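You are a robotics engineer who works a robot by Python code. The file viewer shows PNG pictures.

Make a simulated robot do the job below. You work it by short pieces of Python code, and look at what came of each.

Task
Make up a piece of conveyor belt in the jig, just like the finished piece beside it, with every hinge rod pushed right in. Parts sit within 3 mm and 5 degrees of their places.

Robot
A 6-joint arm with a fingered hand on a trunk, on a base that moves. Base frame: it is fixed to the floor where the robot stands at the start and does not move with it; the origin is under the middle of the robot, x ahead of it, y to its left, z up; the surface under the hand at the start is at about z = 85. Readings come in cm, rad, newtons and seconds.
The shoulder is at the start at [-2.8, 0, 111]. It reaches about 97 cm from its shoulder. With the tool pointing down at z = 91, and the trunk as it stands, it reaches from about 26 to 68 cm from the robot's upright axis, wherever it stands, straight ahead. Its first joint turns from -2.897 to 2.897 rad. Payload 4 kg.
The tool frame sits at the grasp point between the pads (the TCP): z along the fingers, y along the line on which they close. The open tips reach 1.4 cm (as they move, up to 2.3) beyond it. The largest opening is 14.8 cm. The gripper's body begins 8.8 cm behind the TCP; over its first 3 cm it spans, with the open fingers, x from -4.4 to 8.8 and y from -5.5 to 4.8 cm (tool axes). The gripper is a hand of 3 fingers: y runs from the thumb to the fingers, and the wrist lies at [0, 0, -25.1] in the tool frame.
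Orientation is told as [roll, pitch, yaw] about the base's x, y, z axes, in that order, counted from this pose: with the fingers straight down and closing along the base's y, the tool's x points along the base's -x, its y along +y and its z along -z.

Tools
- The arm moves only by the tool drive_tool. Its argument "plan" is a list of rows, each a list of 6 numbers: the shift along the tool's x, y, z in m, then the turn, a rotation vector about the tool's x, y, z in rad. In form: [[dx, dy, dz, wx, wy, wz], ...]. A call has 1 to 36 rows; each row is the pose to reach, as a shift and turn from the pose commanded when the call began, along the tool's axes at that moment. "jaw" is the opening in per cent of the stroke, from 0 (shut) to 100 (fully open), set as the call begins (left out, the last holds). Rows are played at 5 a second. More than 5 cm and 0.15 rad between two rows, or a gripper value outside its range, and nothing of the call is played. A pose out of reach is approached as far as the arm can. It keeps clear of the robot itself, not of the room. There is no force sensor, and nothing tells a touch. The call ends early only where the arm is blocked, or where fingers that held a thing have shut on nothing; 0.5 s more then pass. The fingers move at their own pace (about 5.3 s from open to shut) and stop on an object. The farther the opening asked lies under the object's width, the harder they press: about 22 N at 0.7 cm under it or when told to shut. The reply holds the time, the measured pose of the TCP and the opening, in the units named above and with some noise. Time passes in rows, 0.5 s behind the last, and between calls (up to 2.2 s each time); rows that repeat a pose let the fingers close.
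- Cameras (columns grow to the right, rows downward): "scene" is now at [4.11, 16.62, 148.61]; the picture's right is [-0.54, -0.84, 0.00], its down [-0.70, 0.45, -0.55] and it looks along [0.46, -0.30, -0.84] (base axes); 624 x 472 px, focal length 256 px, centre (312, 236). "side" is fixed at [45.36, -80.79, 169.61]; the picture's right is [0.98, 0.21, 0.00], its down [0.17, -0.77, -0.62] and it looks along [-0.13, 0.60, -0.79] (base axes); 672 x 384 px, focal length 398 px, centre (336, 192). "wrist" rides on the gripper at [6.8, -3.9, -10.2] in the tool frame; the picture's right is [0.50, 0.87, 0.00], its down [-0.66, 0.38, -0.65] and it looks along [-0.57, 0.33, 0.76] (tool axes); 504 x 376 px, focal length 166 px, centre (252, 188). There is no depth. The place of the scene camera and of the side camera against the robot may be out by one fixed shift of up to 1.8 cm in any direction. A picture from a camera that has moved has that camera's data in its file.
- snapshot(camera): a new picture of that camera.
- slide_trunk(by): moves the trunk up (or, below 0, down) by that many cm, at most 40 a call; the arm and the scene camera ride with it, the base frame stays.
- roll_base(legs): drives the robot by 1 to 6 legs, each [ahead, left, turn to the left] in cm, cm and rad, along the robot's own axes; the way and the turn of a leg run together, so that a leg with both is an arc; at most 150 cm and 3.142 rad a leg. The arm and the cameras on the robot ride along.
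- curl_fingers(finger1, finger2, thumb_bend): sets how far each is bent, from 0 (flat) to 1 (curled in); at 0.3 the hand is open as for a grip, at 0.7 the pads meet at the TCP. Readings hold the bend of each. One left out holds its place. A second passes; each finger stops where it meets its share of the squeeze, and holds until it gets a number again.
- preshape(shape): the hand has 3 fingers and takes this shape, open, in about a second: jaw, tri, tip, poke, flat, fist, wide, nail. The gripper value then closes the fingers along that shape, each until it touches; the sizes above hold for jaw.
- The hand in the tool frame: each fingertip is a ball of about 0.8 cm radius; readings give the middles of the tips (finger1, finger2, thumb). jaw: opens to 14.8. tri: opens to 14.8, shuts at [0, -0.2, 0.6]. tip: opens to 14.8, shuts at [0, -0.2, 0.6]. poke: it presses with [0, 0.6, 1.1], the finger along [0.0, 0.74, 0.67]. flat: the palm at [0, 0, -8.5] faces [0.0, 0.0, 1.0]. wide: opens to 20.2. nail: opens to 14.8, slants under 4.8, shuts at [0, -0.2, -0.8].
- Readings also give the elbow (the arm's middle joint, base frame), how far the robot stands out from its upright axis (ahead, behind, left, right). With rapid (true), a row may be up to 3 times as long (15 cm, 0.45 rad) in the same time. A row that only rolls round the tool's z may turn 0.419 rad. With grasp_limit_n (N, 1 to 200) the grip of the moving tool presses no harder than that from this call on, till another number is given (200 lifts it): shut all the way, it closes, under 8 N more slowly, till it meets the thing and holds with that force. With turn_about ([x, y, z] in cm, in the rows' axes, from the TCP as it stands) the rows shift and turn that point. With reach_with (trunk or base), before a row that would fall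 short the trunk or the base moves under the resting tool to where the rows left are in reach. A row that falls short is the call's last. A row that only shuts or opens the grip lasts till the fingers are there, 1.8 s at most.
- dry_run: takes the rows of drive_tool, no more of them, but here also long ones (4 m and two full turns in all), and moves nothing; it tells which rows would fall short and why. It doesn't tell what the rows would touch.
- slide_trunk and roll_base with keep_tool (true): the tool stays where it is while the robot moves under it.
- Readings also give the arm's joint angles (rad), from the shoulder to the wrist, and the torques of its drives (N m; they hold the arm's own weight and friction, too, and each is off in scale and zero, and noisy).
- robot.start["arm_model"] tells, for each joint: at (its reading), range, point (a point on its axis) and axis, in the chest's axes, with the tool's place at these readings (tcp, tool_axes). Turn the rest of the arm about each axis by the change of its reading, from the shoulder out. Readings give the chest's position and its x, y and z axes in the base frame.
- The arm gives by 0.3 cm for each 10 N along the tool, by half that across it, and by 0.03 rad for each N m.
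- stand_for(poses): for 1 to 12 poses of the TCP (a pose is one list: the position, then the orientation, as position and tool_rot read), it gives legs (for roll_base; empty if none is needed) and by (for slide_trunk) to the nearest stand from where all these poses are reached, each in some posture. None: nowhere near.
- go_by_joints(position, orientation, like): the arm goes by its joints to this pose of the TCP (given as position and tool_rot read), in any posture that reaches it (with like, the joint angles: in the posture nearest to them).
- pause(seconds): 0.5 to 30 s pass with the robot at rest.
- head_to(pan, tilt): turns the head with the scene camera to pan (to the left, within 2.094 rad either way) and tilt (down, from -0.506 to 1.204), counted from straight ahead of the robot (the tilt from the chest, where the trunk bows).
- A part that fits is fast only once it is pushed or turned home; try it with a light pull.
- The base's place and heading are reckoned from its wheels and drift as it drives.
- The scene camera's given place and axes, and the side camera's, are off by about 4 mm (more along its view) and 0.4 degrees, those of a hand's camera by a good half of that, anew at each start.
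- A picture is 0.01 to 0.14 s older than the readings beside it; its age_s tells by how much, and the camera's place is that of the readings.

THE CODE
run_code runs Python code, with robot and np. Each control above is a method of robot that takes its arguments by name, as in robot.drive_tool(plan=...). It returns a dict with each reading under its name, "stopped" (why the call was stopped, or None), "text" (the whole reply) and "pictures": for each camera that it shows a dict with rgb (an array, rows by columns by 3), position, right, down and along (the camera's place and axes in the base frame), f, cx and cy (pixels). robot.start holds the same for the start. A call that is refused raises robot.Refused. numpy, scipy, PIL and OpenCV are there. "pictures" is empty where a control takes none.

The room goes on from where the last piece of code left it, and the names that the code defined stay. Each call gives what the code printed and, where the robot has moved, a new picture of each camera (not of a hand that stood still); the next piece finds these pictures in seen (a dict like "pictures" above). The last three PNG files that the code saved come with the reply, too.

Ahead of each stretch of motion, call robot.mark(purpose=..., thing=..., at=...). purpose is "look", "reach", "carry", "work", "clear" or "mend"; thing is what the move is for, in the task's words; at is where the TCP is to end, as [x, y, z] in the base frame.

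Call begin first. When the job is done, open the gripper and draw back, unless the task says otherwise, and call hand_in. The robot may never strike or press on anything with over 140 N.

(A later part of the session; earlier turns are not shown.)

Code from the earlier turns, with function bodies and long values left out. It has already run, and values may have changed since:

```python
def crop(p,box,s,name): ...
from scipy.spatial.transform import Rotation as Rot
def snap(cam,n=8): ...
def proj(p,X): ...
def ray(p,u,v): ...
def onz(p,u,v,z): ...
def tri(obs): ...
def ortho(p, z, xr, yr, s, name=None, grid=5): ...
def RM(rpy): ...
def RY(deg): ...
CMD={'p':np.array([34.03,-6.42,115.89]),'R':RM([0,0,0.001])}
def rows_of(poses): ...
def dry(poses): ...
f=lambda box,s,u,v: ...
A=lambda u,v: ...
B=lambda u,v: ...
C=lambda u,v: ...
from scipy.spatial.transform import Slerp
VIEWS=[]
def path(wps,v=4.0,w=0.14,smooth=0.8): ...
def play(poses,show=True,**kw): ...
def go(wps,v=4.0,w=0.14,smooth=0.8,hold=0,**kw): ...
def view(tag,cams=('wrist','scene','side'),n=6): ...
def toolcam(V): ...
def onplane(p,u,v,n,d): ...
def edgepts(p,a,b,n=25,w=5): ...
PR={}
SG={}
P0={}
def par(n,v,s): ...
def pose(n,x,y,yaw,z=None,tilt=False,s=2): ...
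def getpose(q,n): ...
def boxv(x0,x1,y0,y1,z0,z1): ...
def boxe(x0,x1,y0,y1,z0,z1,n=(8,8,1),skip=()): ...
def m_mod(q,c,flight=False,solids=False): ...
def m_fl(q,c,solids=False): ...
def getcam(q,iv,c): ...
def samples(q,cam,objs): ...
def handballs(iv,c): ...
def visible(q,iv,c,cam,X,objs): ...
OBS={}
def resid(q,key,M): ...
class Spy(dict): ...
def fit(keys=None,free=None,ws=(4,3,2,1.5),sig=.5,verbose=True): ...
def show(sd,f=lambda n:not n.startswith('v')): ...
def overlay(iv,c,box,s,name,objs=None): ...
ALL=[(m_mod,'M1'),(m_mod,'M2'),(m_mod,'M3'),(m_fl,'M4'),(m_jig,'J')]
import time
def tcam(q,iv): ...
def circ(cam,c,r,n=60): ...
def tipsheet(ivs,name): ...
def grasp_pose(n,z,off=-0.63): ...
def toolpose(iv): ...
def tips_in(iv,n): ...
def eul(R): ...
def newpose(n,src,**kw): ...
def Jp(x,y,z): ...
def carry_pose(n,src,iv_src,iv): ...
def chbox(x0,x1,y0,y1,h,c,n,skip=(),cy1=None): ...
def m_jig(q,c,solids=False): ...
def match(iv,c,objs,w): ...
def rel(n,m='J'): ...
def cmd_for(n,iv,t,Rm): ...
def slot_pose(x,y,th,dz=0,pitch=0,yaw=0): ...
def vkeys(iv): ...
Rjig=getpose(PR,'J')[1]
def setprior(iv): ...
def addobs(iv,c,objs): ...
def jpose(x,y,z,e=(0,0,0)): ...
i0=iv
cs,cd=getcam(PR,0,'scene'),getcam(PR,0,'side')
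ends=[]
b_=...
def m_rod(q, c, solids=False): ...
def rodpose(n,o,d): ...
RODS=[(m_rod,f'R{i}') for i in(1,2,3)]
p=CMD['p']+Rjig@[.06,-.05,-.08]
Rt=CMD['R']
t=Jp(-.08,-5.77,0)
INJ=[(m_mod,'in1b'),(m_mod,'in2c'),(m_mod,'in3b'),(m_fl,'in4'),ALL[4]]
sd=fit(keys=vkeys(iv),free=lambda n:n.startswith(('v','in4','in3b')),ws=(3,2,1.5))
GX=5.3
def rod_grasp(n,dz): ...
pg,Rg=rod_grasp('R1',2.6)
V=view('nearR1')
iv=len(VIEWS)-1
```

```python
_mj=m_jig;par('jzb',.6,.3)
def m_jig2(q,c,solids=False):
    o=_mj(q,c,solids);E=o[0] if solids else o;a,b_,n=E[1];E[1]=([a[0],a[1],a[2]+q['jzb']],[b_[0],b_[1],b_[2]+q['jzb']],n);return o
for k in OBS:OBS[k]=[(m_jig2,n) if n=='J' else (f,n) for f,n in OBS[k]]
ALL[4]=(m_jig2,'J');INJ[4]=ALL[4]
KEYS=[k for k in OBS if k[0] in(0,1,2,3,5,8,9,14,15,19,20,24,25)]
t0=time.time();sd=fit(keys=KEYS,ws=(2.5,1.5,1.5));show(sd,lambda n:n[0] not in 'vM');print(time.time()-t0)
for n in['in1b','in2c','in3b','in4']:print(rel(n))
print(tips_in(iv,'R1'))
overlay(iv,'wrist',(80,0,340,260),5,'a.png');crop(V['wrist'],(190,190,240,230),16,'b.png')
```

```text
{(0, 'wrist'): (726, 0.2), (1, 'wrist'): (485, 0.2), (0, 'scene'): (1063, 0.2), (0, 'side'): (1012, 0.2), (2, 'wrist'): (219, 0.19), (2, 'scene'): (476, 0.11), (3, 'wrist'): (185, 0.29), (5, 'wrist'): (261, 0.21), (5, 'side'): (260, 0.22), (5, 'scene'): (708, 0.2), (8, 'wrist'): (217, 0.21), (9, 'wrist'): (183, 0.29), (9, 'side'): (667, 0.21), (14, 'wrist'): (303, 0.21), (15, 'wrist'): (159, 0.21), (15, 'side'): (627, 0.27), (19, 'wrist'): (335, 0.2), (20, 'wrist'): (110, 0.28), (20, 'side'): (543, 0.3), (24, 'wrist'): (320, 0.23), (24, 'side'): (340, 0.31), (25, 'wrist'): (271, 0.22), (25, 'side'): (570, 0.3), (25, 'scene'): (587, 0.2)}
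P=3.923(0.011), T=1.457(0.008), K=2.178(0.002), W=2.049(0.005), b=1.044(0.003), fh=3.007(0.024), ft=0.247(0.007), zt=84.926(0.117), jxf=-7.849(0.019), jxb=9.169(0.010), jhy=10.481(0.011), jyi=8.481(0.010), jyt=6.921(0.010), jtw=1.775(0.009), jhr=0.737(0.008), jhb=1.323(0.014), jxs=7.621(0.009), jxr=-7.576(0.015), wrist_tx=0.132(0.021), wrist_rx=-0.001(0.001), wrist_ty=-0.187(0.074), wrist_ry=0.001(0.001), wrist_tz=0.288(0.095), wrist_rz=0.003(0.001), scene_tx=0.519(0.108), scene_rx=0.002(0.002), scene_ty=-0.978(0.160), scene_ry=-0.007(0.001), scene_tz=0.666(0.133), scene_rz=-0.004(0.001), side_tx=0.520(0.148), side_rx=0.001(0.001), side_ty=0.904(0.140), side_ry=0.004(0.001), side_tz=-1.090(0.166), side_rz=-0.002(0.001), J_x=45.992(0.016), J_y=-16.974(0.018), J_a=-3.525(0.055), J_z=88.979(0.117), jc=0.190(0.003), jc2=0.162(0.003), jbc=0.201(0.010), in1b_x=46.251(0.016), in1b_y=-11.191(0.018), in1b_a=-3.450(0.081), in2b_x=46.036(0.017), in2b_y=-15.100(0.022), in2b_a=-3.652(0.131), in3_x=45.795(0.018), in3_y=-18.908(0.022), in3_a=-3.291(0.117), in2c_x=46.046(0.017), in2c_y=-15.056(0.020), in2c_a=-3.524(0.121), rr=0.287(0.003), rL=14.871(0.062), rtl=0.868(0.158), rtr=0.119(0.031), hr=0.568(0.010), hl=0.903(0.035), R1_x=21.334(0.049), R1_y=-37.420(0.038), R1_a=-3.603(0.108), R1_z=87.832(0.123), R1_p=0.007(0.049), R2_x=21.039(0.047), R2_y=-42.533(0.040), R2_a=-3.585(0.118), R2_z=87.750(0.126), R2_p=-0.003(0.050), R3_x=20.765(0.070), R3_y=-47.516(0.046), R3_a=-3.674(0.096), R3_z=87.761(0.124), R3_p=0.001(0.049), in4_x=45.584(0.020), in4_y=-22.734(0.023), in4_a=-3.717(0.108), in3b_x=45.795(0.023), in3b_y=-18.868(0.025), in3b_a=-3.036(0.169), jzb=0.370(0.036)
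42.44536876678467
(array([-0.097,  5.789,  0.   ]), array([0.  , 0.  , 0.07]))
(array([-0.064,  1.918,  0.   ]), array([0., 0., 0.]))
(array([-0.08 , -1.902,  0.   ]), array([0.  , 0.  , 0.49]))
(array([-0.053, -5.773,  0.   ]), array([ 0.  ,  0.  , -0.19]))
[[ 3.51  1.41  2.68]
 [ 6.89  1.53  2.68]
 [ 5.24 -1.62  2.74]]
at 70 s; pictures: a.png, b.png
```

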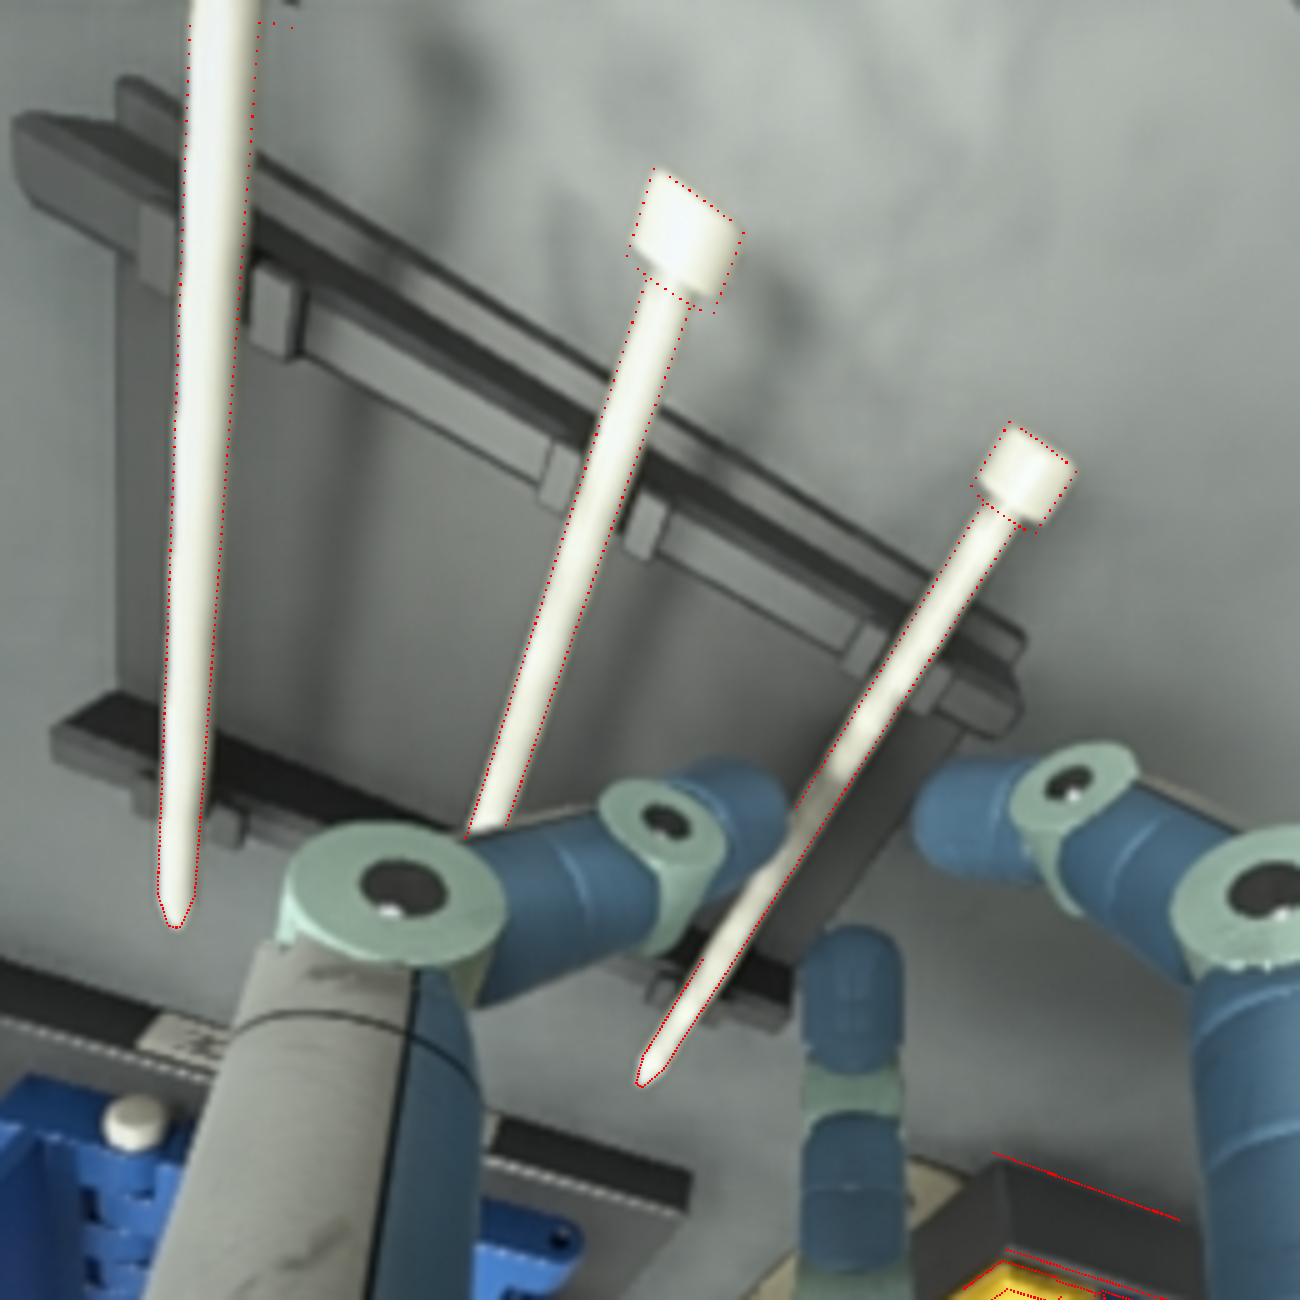

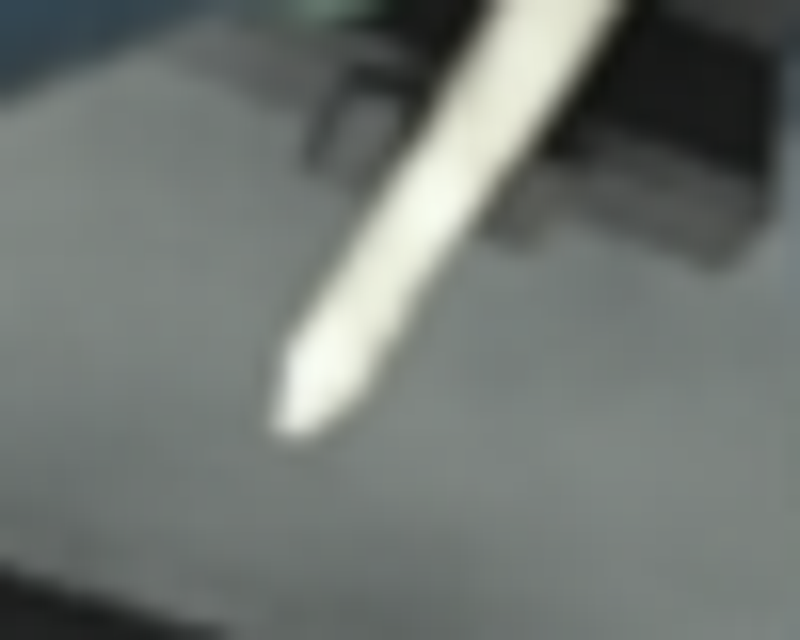

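```python
P0['zt']=85.02;SG['zt']=.03;par('hl',.8,.005);PR['rL']=14.97
for n in('R1','R2','R3'):PR[n+'_x']-=.1
sd=fit(keys=KEYS,ws=(1.5,1.5),verbose=False);show(sd,lambda n:n[0] in 'RrhzJw');print(tips_in(iv,'R1'))
pg,Rg=rod_grasp('R1',0);pg[2]=np.mean([PR[n+'_z'] for n in('R1','R2','R3')])+.55;print(pg)
robot.mark(purpose='reach',thing='first hinge rod',at=list(pg))
r=go([(pg,Rg)],v=1.0,smooth=.6,jaw=11)
r=play([(pg,Rg)]*2,jaw=0,grasp_limit_n=10)
V=view('gripR1');iv=len(VIEWS)-1
def copyrod(n,src):
    t,R=getpose(PR,src);rodpose(n,t,R[:,0])
copyrod('R1g','R1');addobs(iv,'wrist',[(m_rod,'R1g')]+RODS[1:]+INJ);addobs(iv,'side',[(m_rod,'R1g')]+RODS[1:]);addobs(iv,'scene',[(m_rod,'R1g')]+RODS[1:]+INJ)
sd=fit(keys=vkeys(iv),free=lambda n:n.startswith(('v','R1g')),ws=(4,3,2,1.5));show(sd);print(tips_in(iv,'R1g'))
overlay(iv,'wrist',(80,0,340,260),4,'a.png')
```

```text
zt=85.014(0.029), wrist_tx=0.125(0.019), wrist_rx=-0.001(0.001), wrist_ty=-0.134(0.025), wrist_ry=0.001(0.001), wrist_tz=0.221(0.034), wrist_rz=0.003(0.001), J_x=45.991(0.016), J_y=-16.981(0.016), J_a=-3.517(0.055), J_z=89.072(0.033), rr=0.287(0.003), rL=14.977(0.056), rtl=0.864(0.162), rtr=0.122(0.031), hr=0.562(0.009), hl=0.798(0.005), R1_x=21.201(0.036), R1_y=-37.419(0.036), R1_a=-3.597(0.106), R1_z=87.926(0.047), R1_p=0.004(0.049), R2_x=20.917(0.039), R2_y=-42.540(0.038), R2_a=-3.504(0.116), R2_z=87.820(0.055), R2_p=-0.003(0.050), R3_x=20.657(0.065), R3_y=-47.520(0.044), R3_a=-3.640(0.098), R3_z=87.838(0.052), R3_p=0.001(0.049)
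[[ 3.64  1.42  2.58]
 [ 7.02  1.54  2.59]
 [ 5.37 -1.61  2.64]]
[ 26.51412314 -37.38201601  88.41100919]
n 5 cmd [ 26.51 -37.38  88.41] | {'time': 71.2, 'position': [26.43, -37.45, 88.5], 'tool_rot': [-0.004, -0.001, -0.058], 'opening': 1.59, 'bend': [0.68, 0.66, 0.66], 'fingertips': [[1.11, 0.78, 0.51], [-1.4, 0.77, 0.59], [0.01, -1.63, 0.58]], 'joint angles': [0.916, 0.517, 0.0, 1.923, 0.195, 0.621, -2.581], 'joint torques': [3.18, -15.71, -0.27, -4.48, -0.34, 0.22, 0.05], 'chest position': [-5.69, 0.07, 111.47]}
n 2 cmd [ 26.51 -37.38  88.41] | {'time': 72.5, 'position': [26.37, -37.41, 88.37], 'tool_rot': [-0.004, -0.001, -0.058], 'opening': 0.61, 'bend': [0.71, 0.7, 0.67], 'fingertips': [[0.48, 0.52, 0.46], [-0.77, 0.62, 0.44], [-0.08, -1.19, 0.6]], 'joint angles': [0.916, 0.517, 0.0, 1.925, 0.197, 0.618, -2.585], 'joint torques': [2.41, -16.88, -0.21, -5.49, 0.03, 0.06, 0.03], 'chest position': [-5.7, 0.06, 111.47]}
{(26, 'wrist'): (209, 0.31), (26, 'side'): (216, 0.1), (26, 'scene'): (685, 0.2)}
R1g_x=21.188(0.023), R1g_y=-37.403(0.037), R1g_a=-3.655(0.154), R1g_z=87.920(0.113), R1g_p=0.192(0.433)
[[ 4.74  0.91  0.11]
 [ 5.99  1.02  0.13]
 [ 5.31 -0.79 -0.02]]
at 73 s; pictures: scene, wrist, side, a.png
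```

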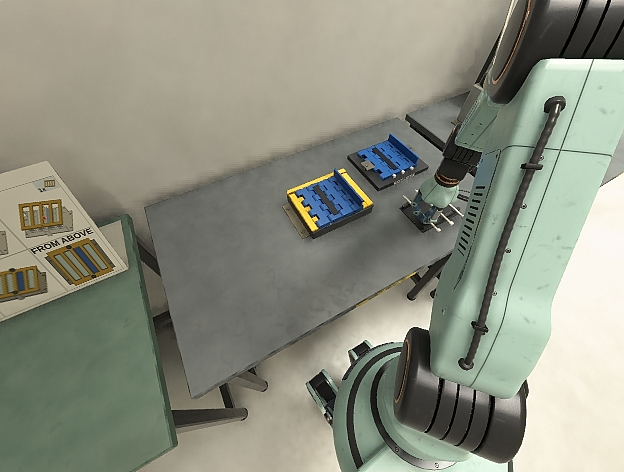

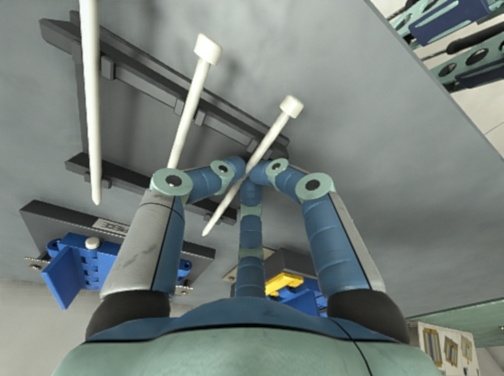

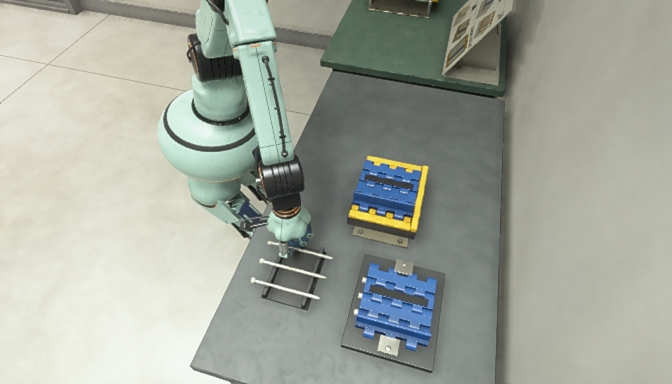

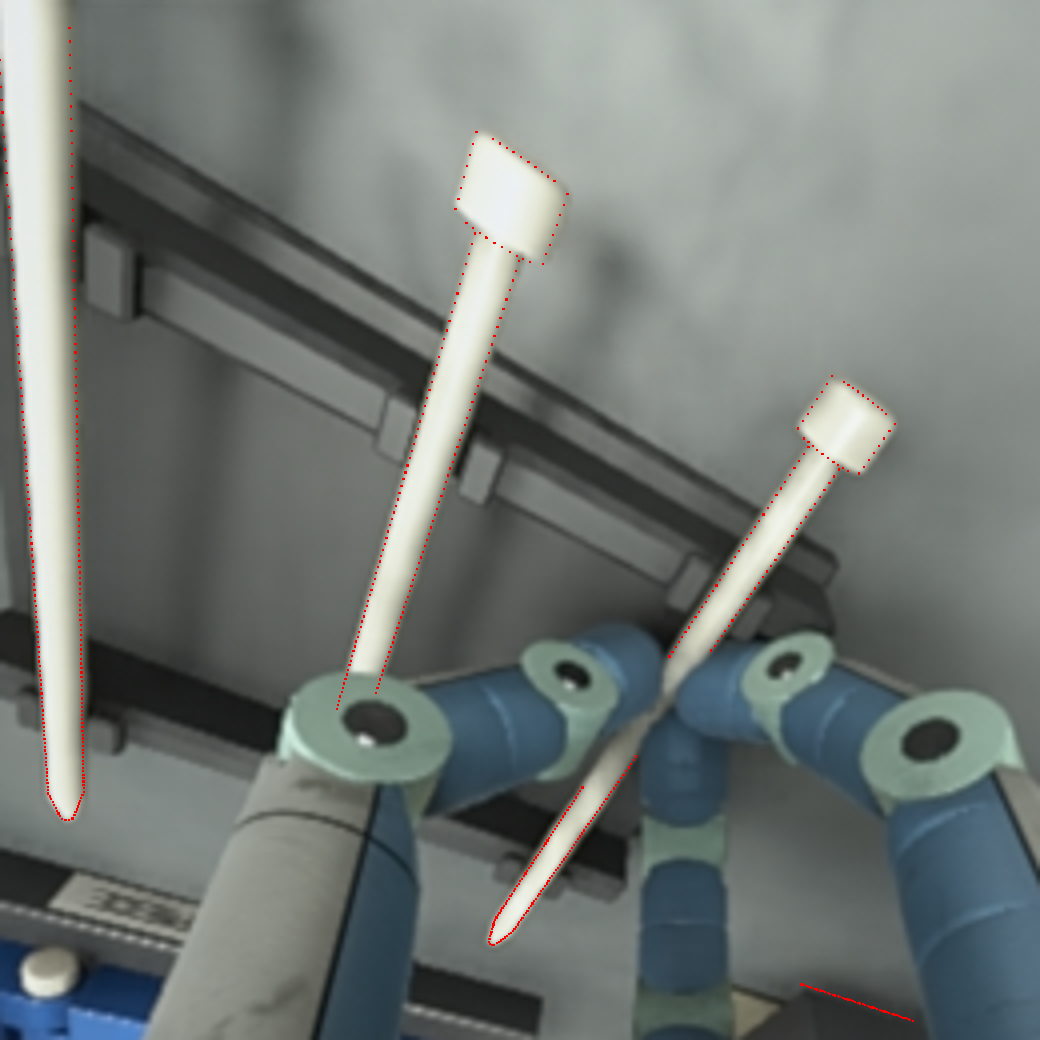

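```python
HZ=.73;XE=-7.65
def rod_at(y,tipx,z=HZ):return jpose(tipx-PR['rL'],y,z)
def carry_rod(n,src,i0,i1):
    p0,Ra=toolpose(i0);p1,Rb=toolpose(i1);t,Rm=getpose(PR,src);rodpose(n,p1+Rb@Ra.T@(t-p0),Rb@Ra.T@Rm[:,0])
def rodrel(n):
    t,R=getpose(PR,n);tj,Rj_=getpose(PR,'J');return 'neck',(Rj_.T@(t-tj)).round(2),'tip',(Rj_.T@(t+R[:,0]*PR['rL']-tj)).round(2),rel(n)[1]
pe,Re=cmd_for('R1g',iv,*rod_at(3.84,XE-1.0));print(pe,eul(Re))
robot.mark(purpose='carry',thing='first hinge rod',at=list(pe))
r=go([(pg+[0,0,2.6],Rg,.9),(pg+[-.7,4,4],Rg,2.5),(pe+[-1,-2,1.5],Re),(pe,Re,1.2)],v=3)
V=view('frontR1');i0=iv;iv=len(VIEWS)-1
carry_rod('R1h','R1g',i0,iv)
for c in('wrist','side','scene'):addobs(iv,c,[(m_rod,'R1h')]+INJ)
sd=fit(keys=vkeys(iv),free=lambda n:n.startswith(('v','R1h')),ws=(5,4,3,2,1.5));show(sd);print(rodrel('R1h'),tips_in(iv,'R1h'))
overlay(iv,'wrist',(140,80,340,300),5,'a.png');overlay(iv,'side',(260,130,440,240),7,'b.png');overlay(iv,'scene',(280,190,400,300),8,'c.png')
```

```text
[ 27.96789395 -11.6648336   90.31134759] [-0.   -0.19 -3.46]
n 16 cmd [ 27.97 -11.66  90.31] | {'time': 76.1, 'position': [27.99, -11.62, 90.22], 'tool_rot': [0.0, -0.003, -0.058], 'opening': 0.62, 'bend': [0.71, 0.7, 0.67], 'fingertips': [[0.48, 0.52, 0.46], [-0.77, 0.62, 0.44], [-0.08, -1.19, 0.6]], 'joint angles': [0.372, 0.182, 0.0, 2.407, 0.131, 0.419, -1.998], 'joint torques': [1.24, -11.44, 0.03, -3.94, 0.1, 0.01, -0.03], 'chest position': [-5.7, 0.06, 111.47]}
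{(27, 'wrist'): (288, 0.22), (27, 'side'): (632, 0.3), (27, 'scene'): (382, 0.21)}
R1h_x=22.734(0.028), R1h_y=-11.727(0.035), R1h_a=-3.532(0.147), R1h_z=89.881(0.099), R1h_p=0.838(0.391)
('neck', array([-23.54,   3.82,   0.81]), 'tip', array([-8.56,  3.81,  0.59]), array([ 0.  ,  0.84, -0.02])) [[ 4.78  0.95  0.02]
 [ 6.03  1.05  0.06]
 [ 5.35 -0.76 -0.11]]
at 76 s; pictures: scene, wrist, side, a.png, b.png, c.png
```

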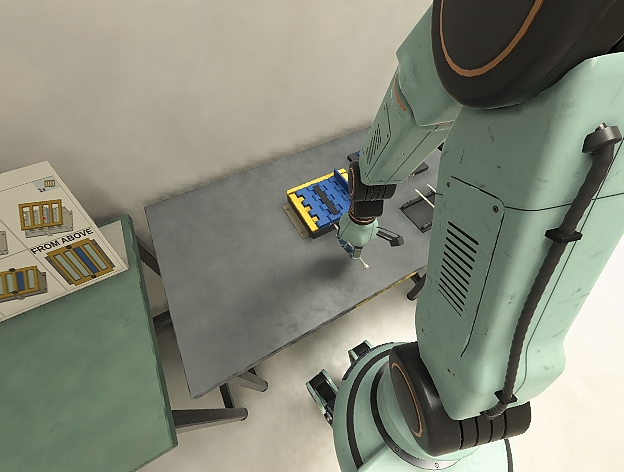

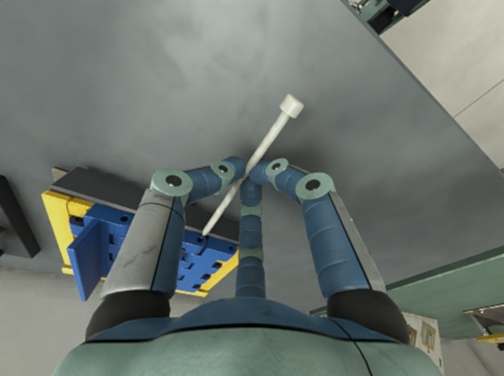

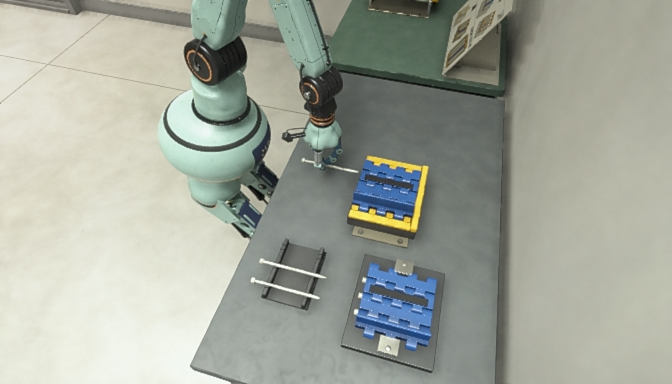

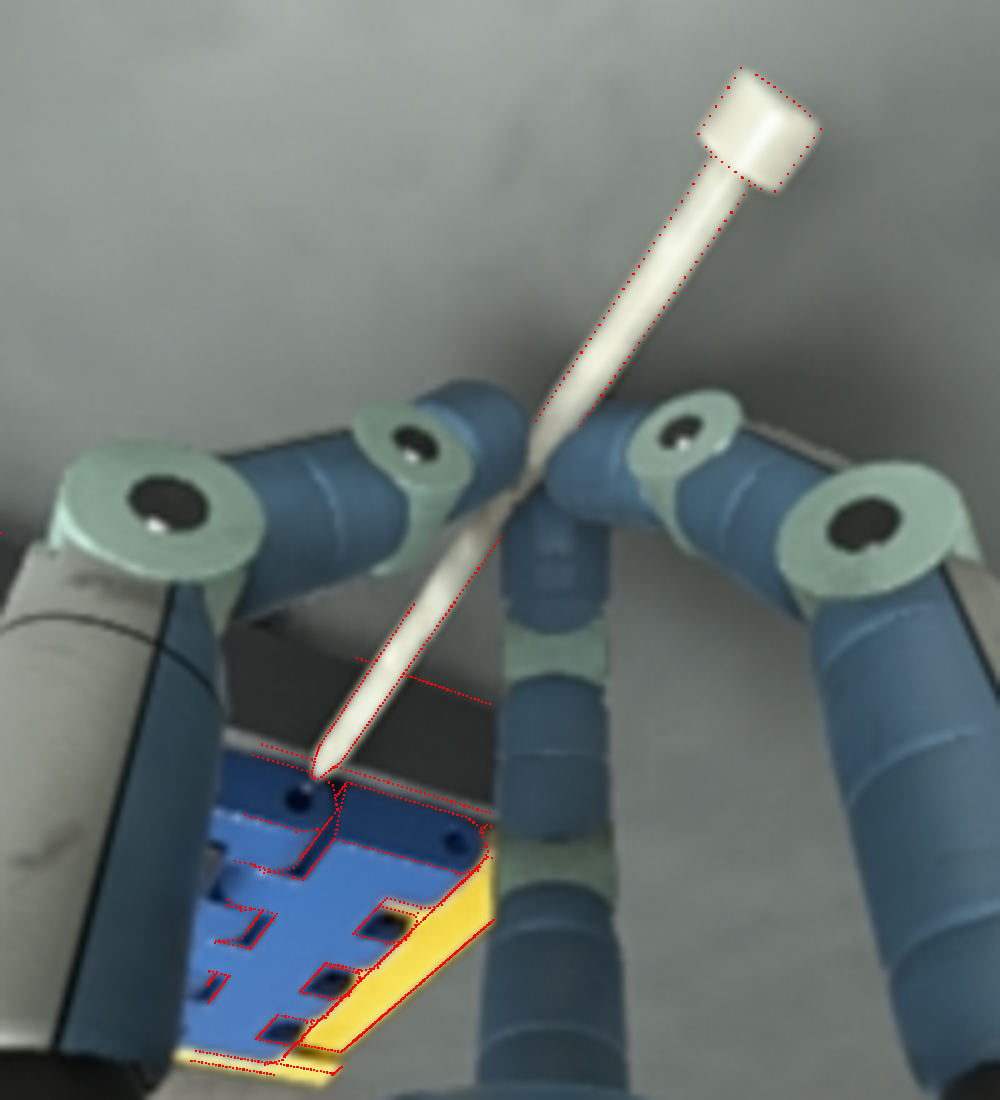

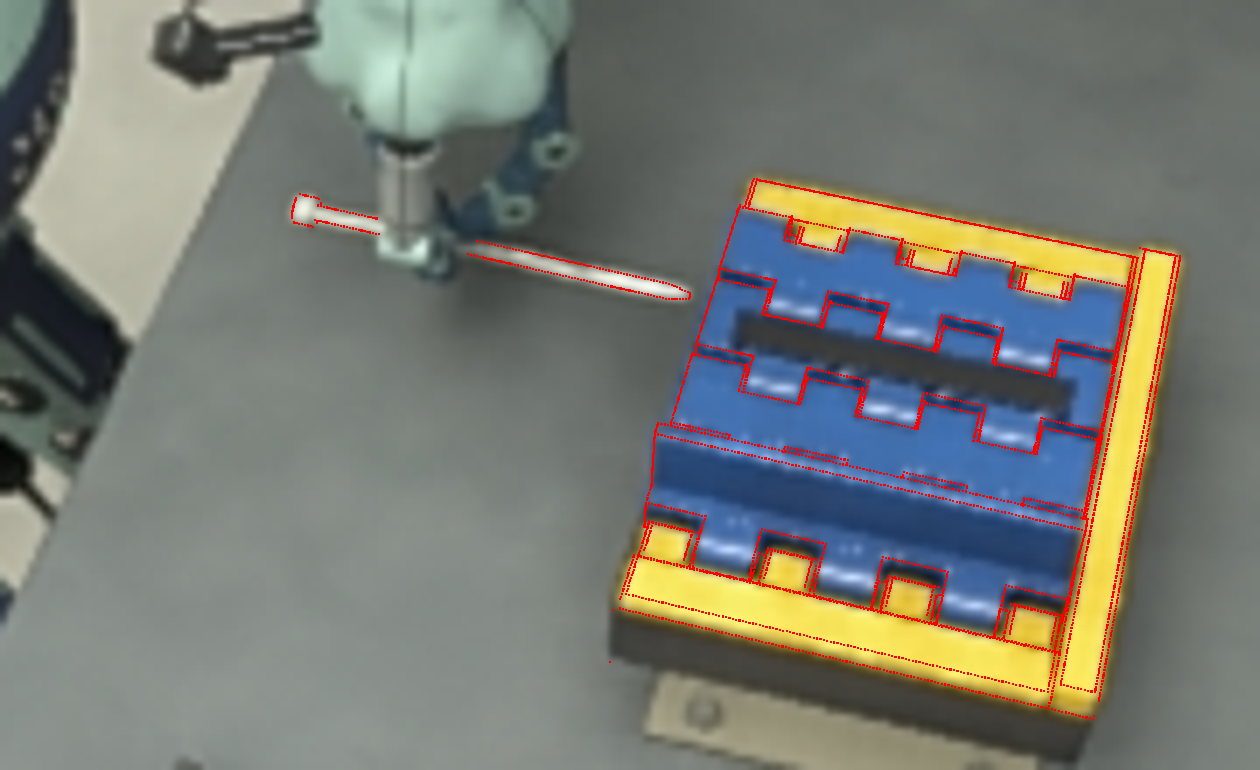

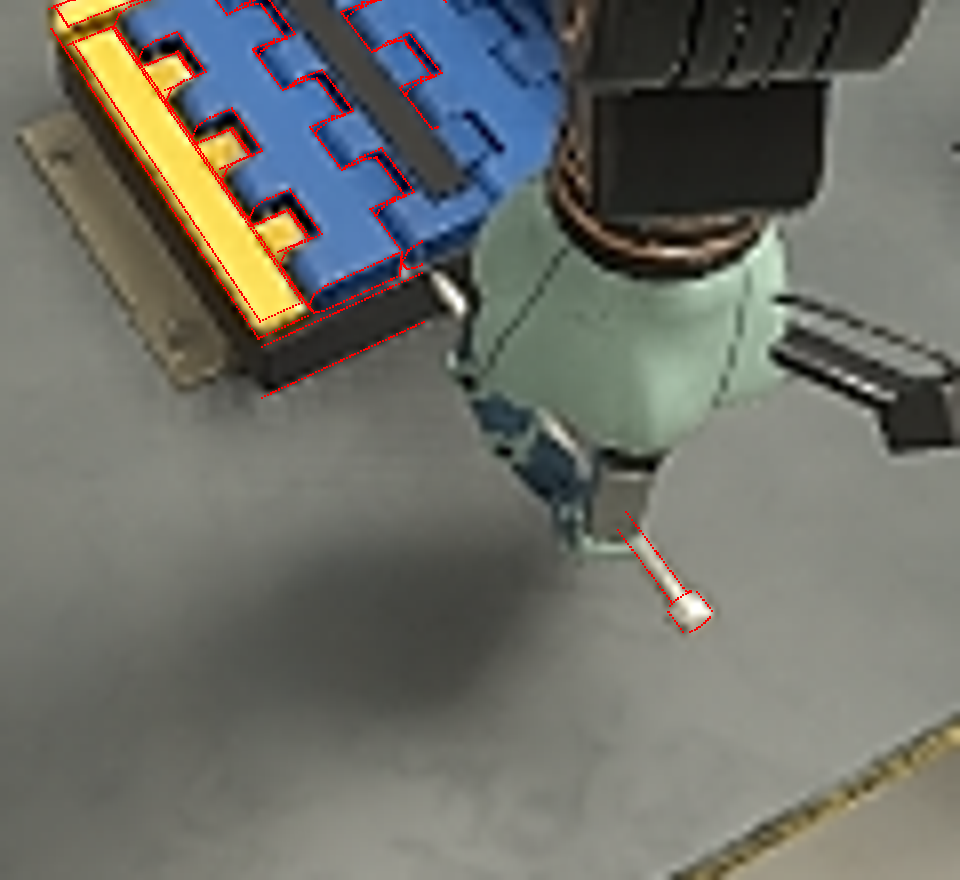

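```python
def holepos(iv,u,v,x=XE):
    tj,Rj_=getpose(PR,'J');X=onplane(getcam(PR,iv,'wrist'),u,v,Rj_[:,0],Rj_[:,0]@tj+x);return (Rj_.T@(X-tj)).round(2)
print(holepos(iv,199.8,239.8),holepos(iv,140+457/5,80+843/5))
Rjig=getpose(PR,'J')[1]
p1,Re=cmd_for('R1h',iv,*jpose(XE-.6-PR['rL'],3.83,.77,(0,.35,0)));print(p1-CMD['p'],eul(Re))
p2=p1+Rjig@[4.0,0,0]
robot.mark(purpose='work',thing='first hinge rod',at=list(p2))
r=go([(p1,Re,.3),(p2,Re,.4)],smooth=.6)
V=view('insR1a');i0=iv;iv=len(VIEWS)-1
carry_rod('R1i','R1h',i0,iv)
for c in('wrist','side','scene'):addobs(iv,c,[(m_rod,'R1i')]+INJ)
sd=fit(keys=vkeys(iv),free=lambda n:n.startswith(('v','R1i')),ws=(4,3,2,1.5));print(rodrel('R1i'),tips_in(iv,'R1i'))
overlay(iv,'wrist',(140,80,340,300),4,'a.png');overlay(iv,'side',(260,130,440,240),6,'b.png')
```

```text
[-7.65  3.75  0.75] [-7.65  7.7   0.73]
[ 0.30457321 -0.00458021  0.00560916] [-0.   -0.68 -3.44]
n 13 cmd [ 32.26 -11.91  90.32] | {'time': 79.1, 'position': [32.17, -11.79, 90.2], 'tool_rot': [-0.004, -0.01, -0.059], 'opening': 0.63, 'bend': [0.71, 0.7, 0.67], 'fingertips': [[0.48, 0.36, 0.45], [-0.67, 0.5, 0.49], [-0.08, -1.19, 0.6]], 'joint angles': [0.335, 0.244, 0.0, 2.285, 0.103, 0.466, -1.936], 'joint torques': [0.76, -12.14, -0.03, -4.86, 0.04, 0.09, 0.05], 'chest position': [-5.71, 0.06, 111.47]}
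{(28, 'wrist'): (277, 0.23), (28, 'side'): (627, 0.3), (28, 'scene'): (292, 0.2)}
('neck', array([-19.35,   3.78,   0.74]), 'tip', array([-4.41,  3.55,  1.64]), array([ 0.  , -3.42, -0.89])) [[ 4.75  0.87 -0.25]
 [ 5.9   1.03 -0.34]
 [ 5.33 -0.67 -0.42]]
at 79 s; pictures: scene, wrist, side, a.png, b.png
```

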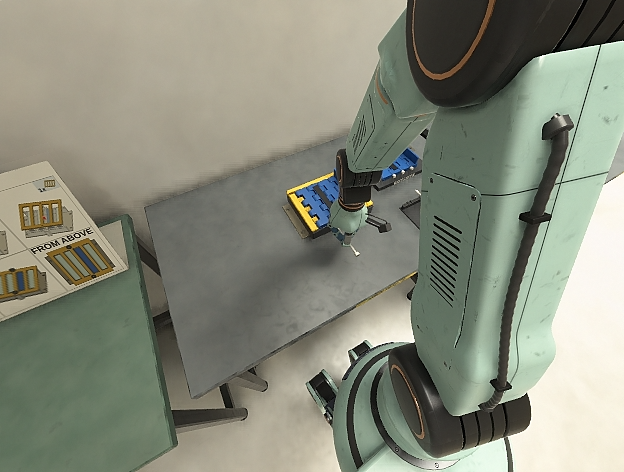

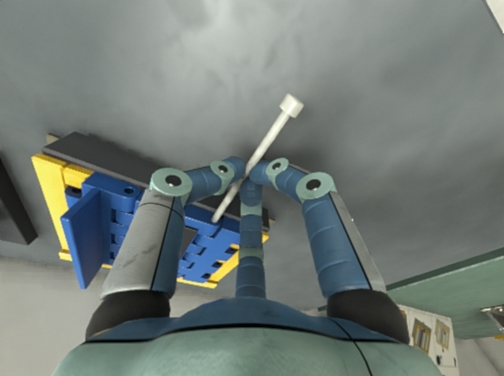

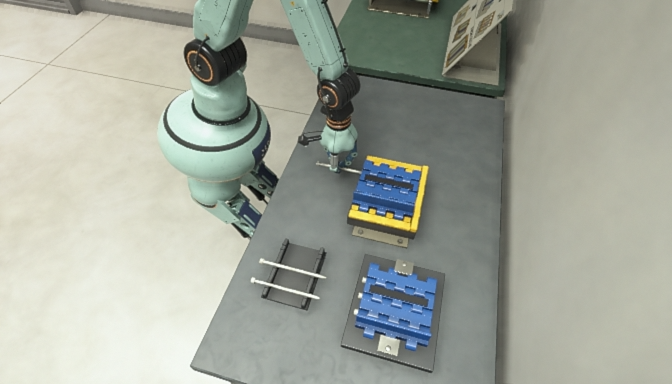

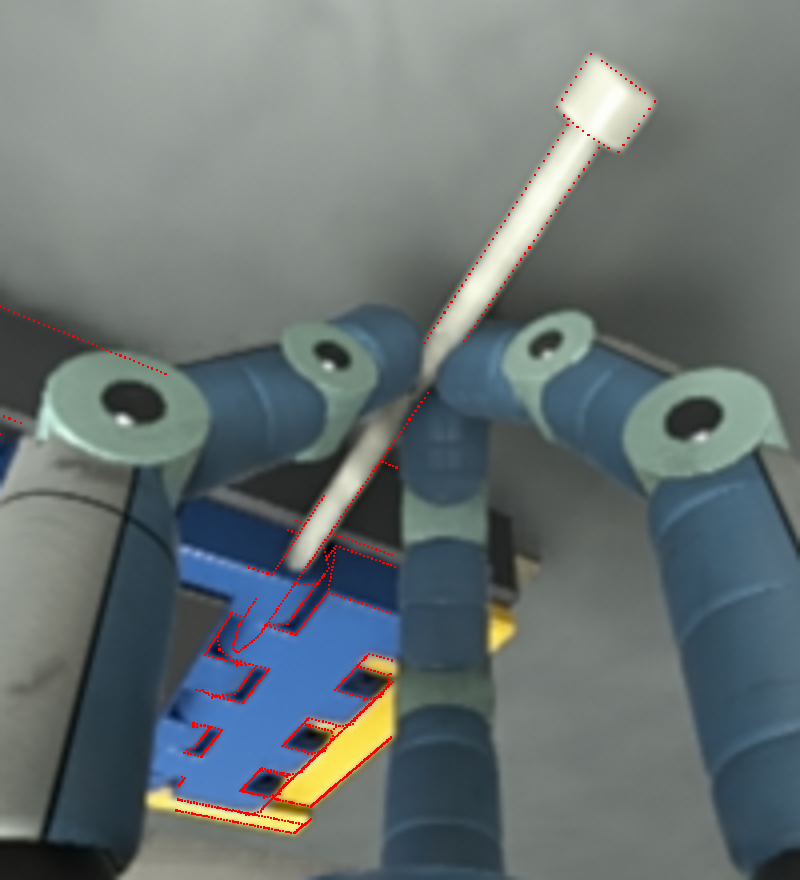

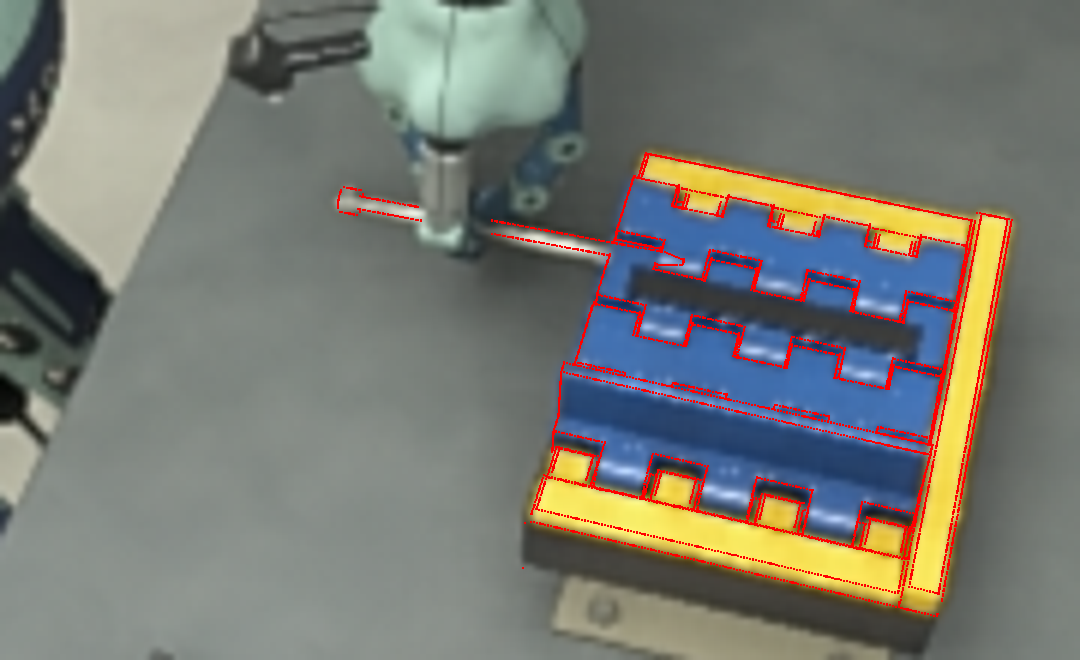

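```python
for k in vkeys(iv):OBS.pop(k)
q=tcam(PR,iv);print('thumb rings',onplane(q,222.6,168.6,[1,0,0],.9),onplane(q,173.8,181,[1,0,0],1.05))
p2=CMD['p']+Rjig@[4.2,-.07,.08]
robot.mark(purpose='work',thing='first hinge rod',at=list(p2))
r=go([(p2,CMD['R'],.6)],smooth=.6)
V=view('insR1b');iv=len(VIEWS)-1
def fit_inrod(n,iv,neckx,y,others=(),cams=('wrist','side','scene')):
    t,R=jpose(neckx,y,HZ);rodpose(n,t,R[:,0]);SG[n+'_p']=.3;SG[n+'_a']=.3;SG[n+'_z']=.1;SG[n+'_y']=.1
    for c in cams:addobs(iv,c,[(m_rod,n)]+list(others)+INJ)
    fit(keys=vkeys(iv),free=lambda m:m.startswith(('v',n+'_')),ws=(4,3,2,1.5));print(rodrel(n),tips_in(iv,n))
fit_inrod('R1j',iv,-15.15,3.82)
overlay(iv,'wrist',(140,80,340,300),4,'a.png');overlay(iv,'side',(260,130,440,240),6,'b.png')
```

```text
thumb rings [ 0.9        -2.43358129 -1.35615296] [ 1.05       -4.50146035 -4.04619076]
n 9 cmd [ 36.45 -12.24  90.4 ] | {'time': 81.3, 'position': [36.24, -12.06, 90.39], 'tool_rot': [-0.004, -0.012, -0.059], 'opening': 0.68, 'bend': [0.7, 0.71, 0.67], 'fingertips': [[0.63, 0.49, 0.51], [-0.67, 0.5, 0.49], [-0.08, -1.19, 0.6]], 'joint angles': [0.309, 0.307, 0.0, 2.154, 0.086, 0.531, -1.892], 'joint torques': [1.13, -14.13, -0.17, -5.41, 0.2, -0.5, -0.02], 'chest position': [-5.73, 0.06, 111.47]}
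{(29, 'wrist'): (285, 0.21), (29, 'side'): (586, 0.3), (29, 'scene'): (250, 0.22)}
('neck', array([-15.2 ,   3.79,   0.8 ]), 'tip', array([-0.23,  3.77,  0.81]), array([-0.  , -0.05, -0.07])) [[ 4.58  0.9   0.07]
 [ 5.88  0.91  0.1 ]
 [ 5.3  -0.78 -0.01]]
at 81 s; pictures: scene, wrist, side, a.png, b.png
```

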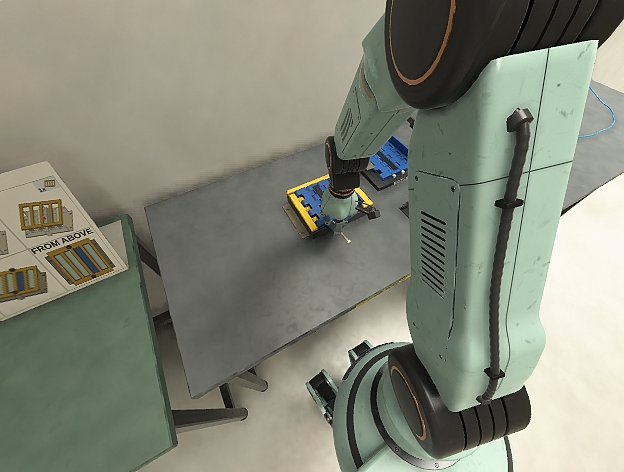

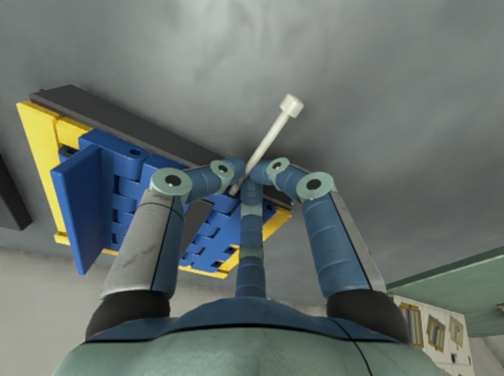

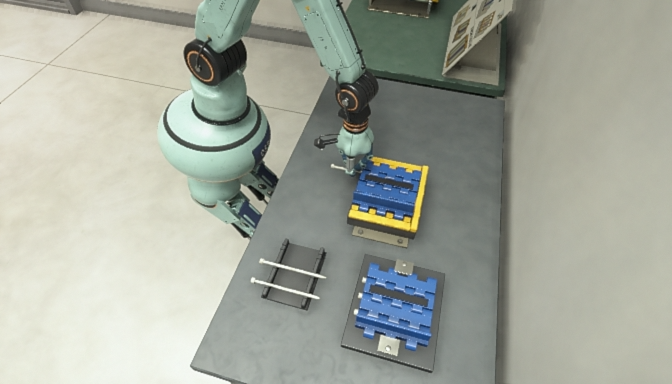

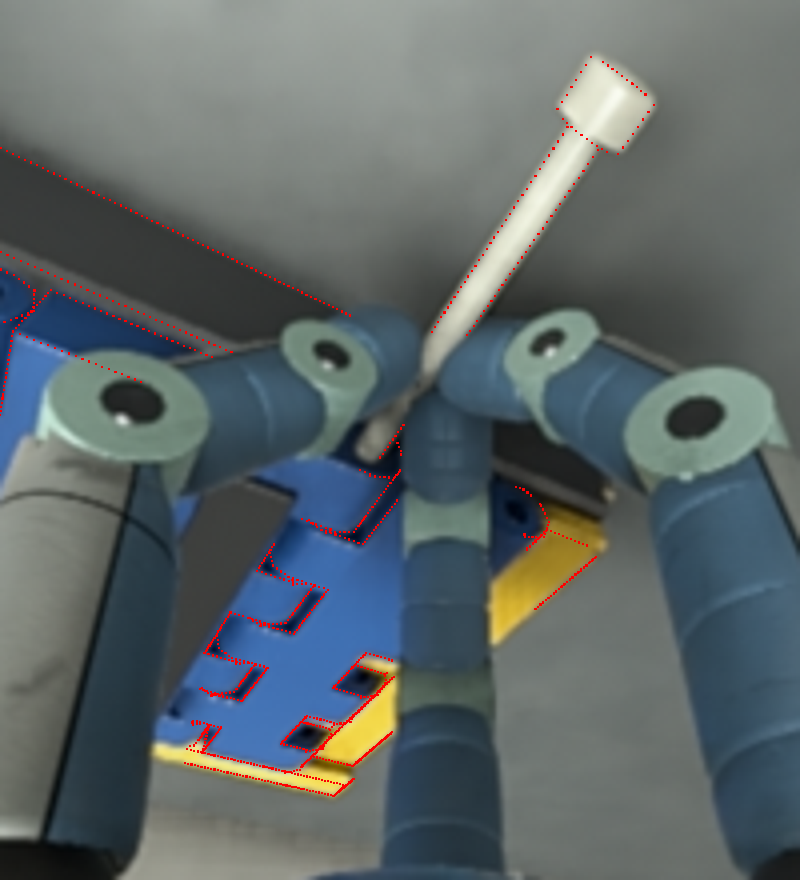

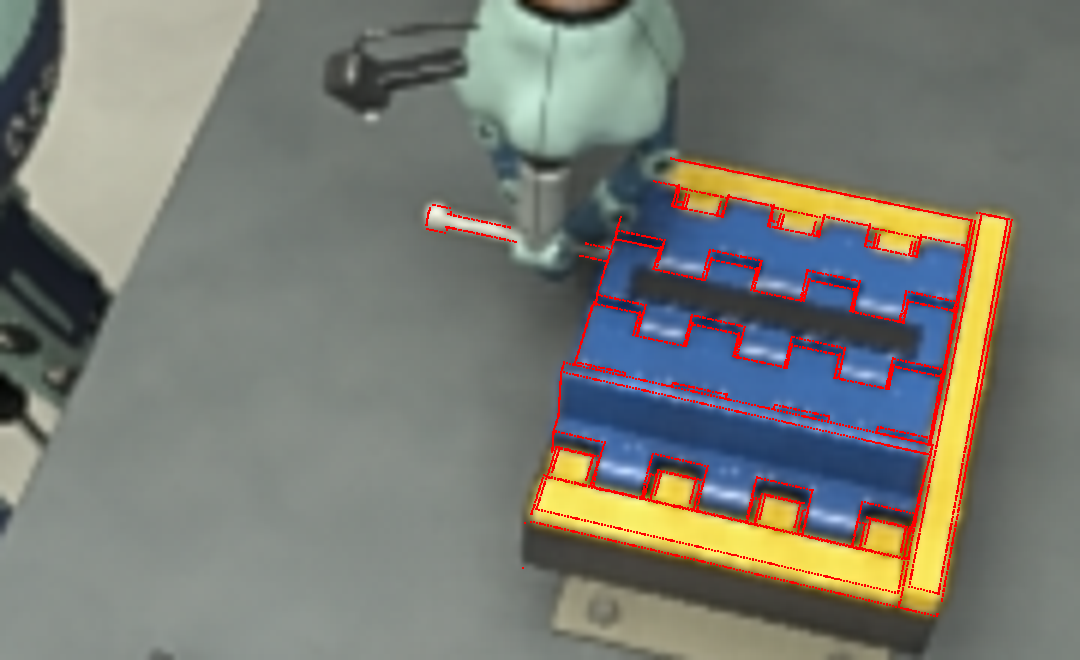

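```python
VP=np.array([-.33,-.19,.55])
def push_pose(x,y,z,tilt):
    R=Rjig@Rot.from_euler('y',-tilt,degrees=True).as_matrix()@RY(30);return Jp(x,y,z)-R@VP,R
def swing_behind(neckx,y,tilt):
    p=CMD['p'].copy();R=CMD['R'];pb,Rb=push_pose(neckx-.8-2.3,y,.65,tilt)
    Rmid=Slerp([0,1],Rot.from_matrix([R,Rb]))(.85).as_matrix()
    return path([(p+Rjig@[-.7,0,0],R,.35),(p+Rjig@[-2.2,0,2.4],R,1.2),(pb+Rjig@[0,0,2.6],Rmid,1.6),(pb,Rb,1.0)],smooth=.6)
ps=swing_behind(-15.2,3.8,10);d=dry(ps);print(d)
if d.startswith('every'):
    robot.mark(purpose='reach',thing='head of the first hinge rod',at=list(ps[-1][0]))
    r=play(ps,jaw=12)
    V=view('behindR1');iv=len(VIEWS)-1
    fit_inrod('R1k',iv,-15.3,3.8);print(tips_in(iv,'J'))
    overlay(iv,'wrist',(140,80,400,300),4,'a.png');overlay(iv,'side',(260,130,440,240),6,'b.png')
```

```text
every row is in reach
fingertips at the last pose, as now bent (base frame): [[26.7, -11.8, 89.6], [27.8, -11.3, 89.7], [28.0, -13.1, 89.7]]
n 13 cmd [ 27.49 -12.04  90.2 ] | {'time': 85.0, 'position': [27.4, -11.98, 90.24], 'tool_rot': [-0.086, -0.142, 0.468], 'opening': 1.81, 'bend': [0.65, 0.66, 0.65], 'fingertips': [[1.53, 0.76, 0.54], [-1.41, 0.77, 0.47], [-0.03, -1.67, 0.54]], 'joint angles': [0.433, 0.126, 0.0, 2.538, 0.565, 0.218, -3.002], 'joint torques': [1.31, -10.09, -0.14, -3.56, 0.06, -0.17, 0.0], 'chest position': [-5.7, 0.06, 111.47]}
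{(30, 'wrist'): (190, 0.34), (30, 'side'): (609, 0.3), (30, 'scene'): (481, 0.22)}
('neck', array([-15.33,   3.76,   0.72]), 'tip', array([-0.35,  3.76,  0.72]), array([ 0.  , -0.  , -0.02])) [[-5.17 -0.   -0.29]
 [-2.68  1.48  0.2 ]
 [-2.64 -1.33  0.14]]
[[-20.5    3.76   0.42]
 [-18.01   5.24   0.91]
 [-17.97   2.44   0.86]]
at 85 s; pictures: scene, wrist, side, a.png, b.png
```

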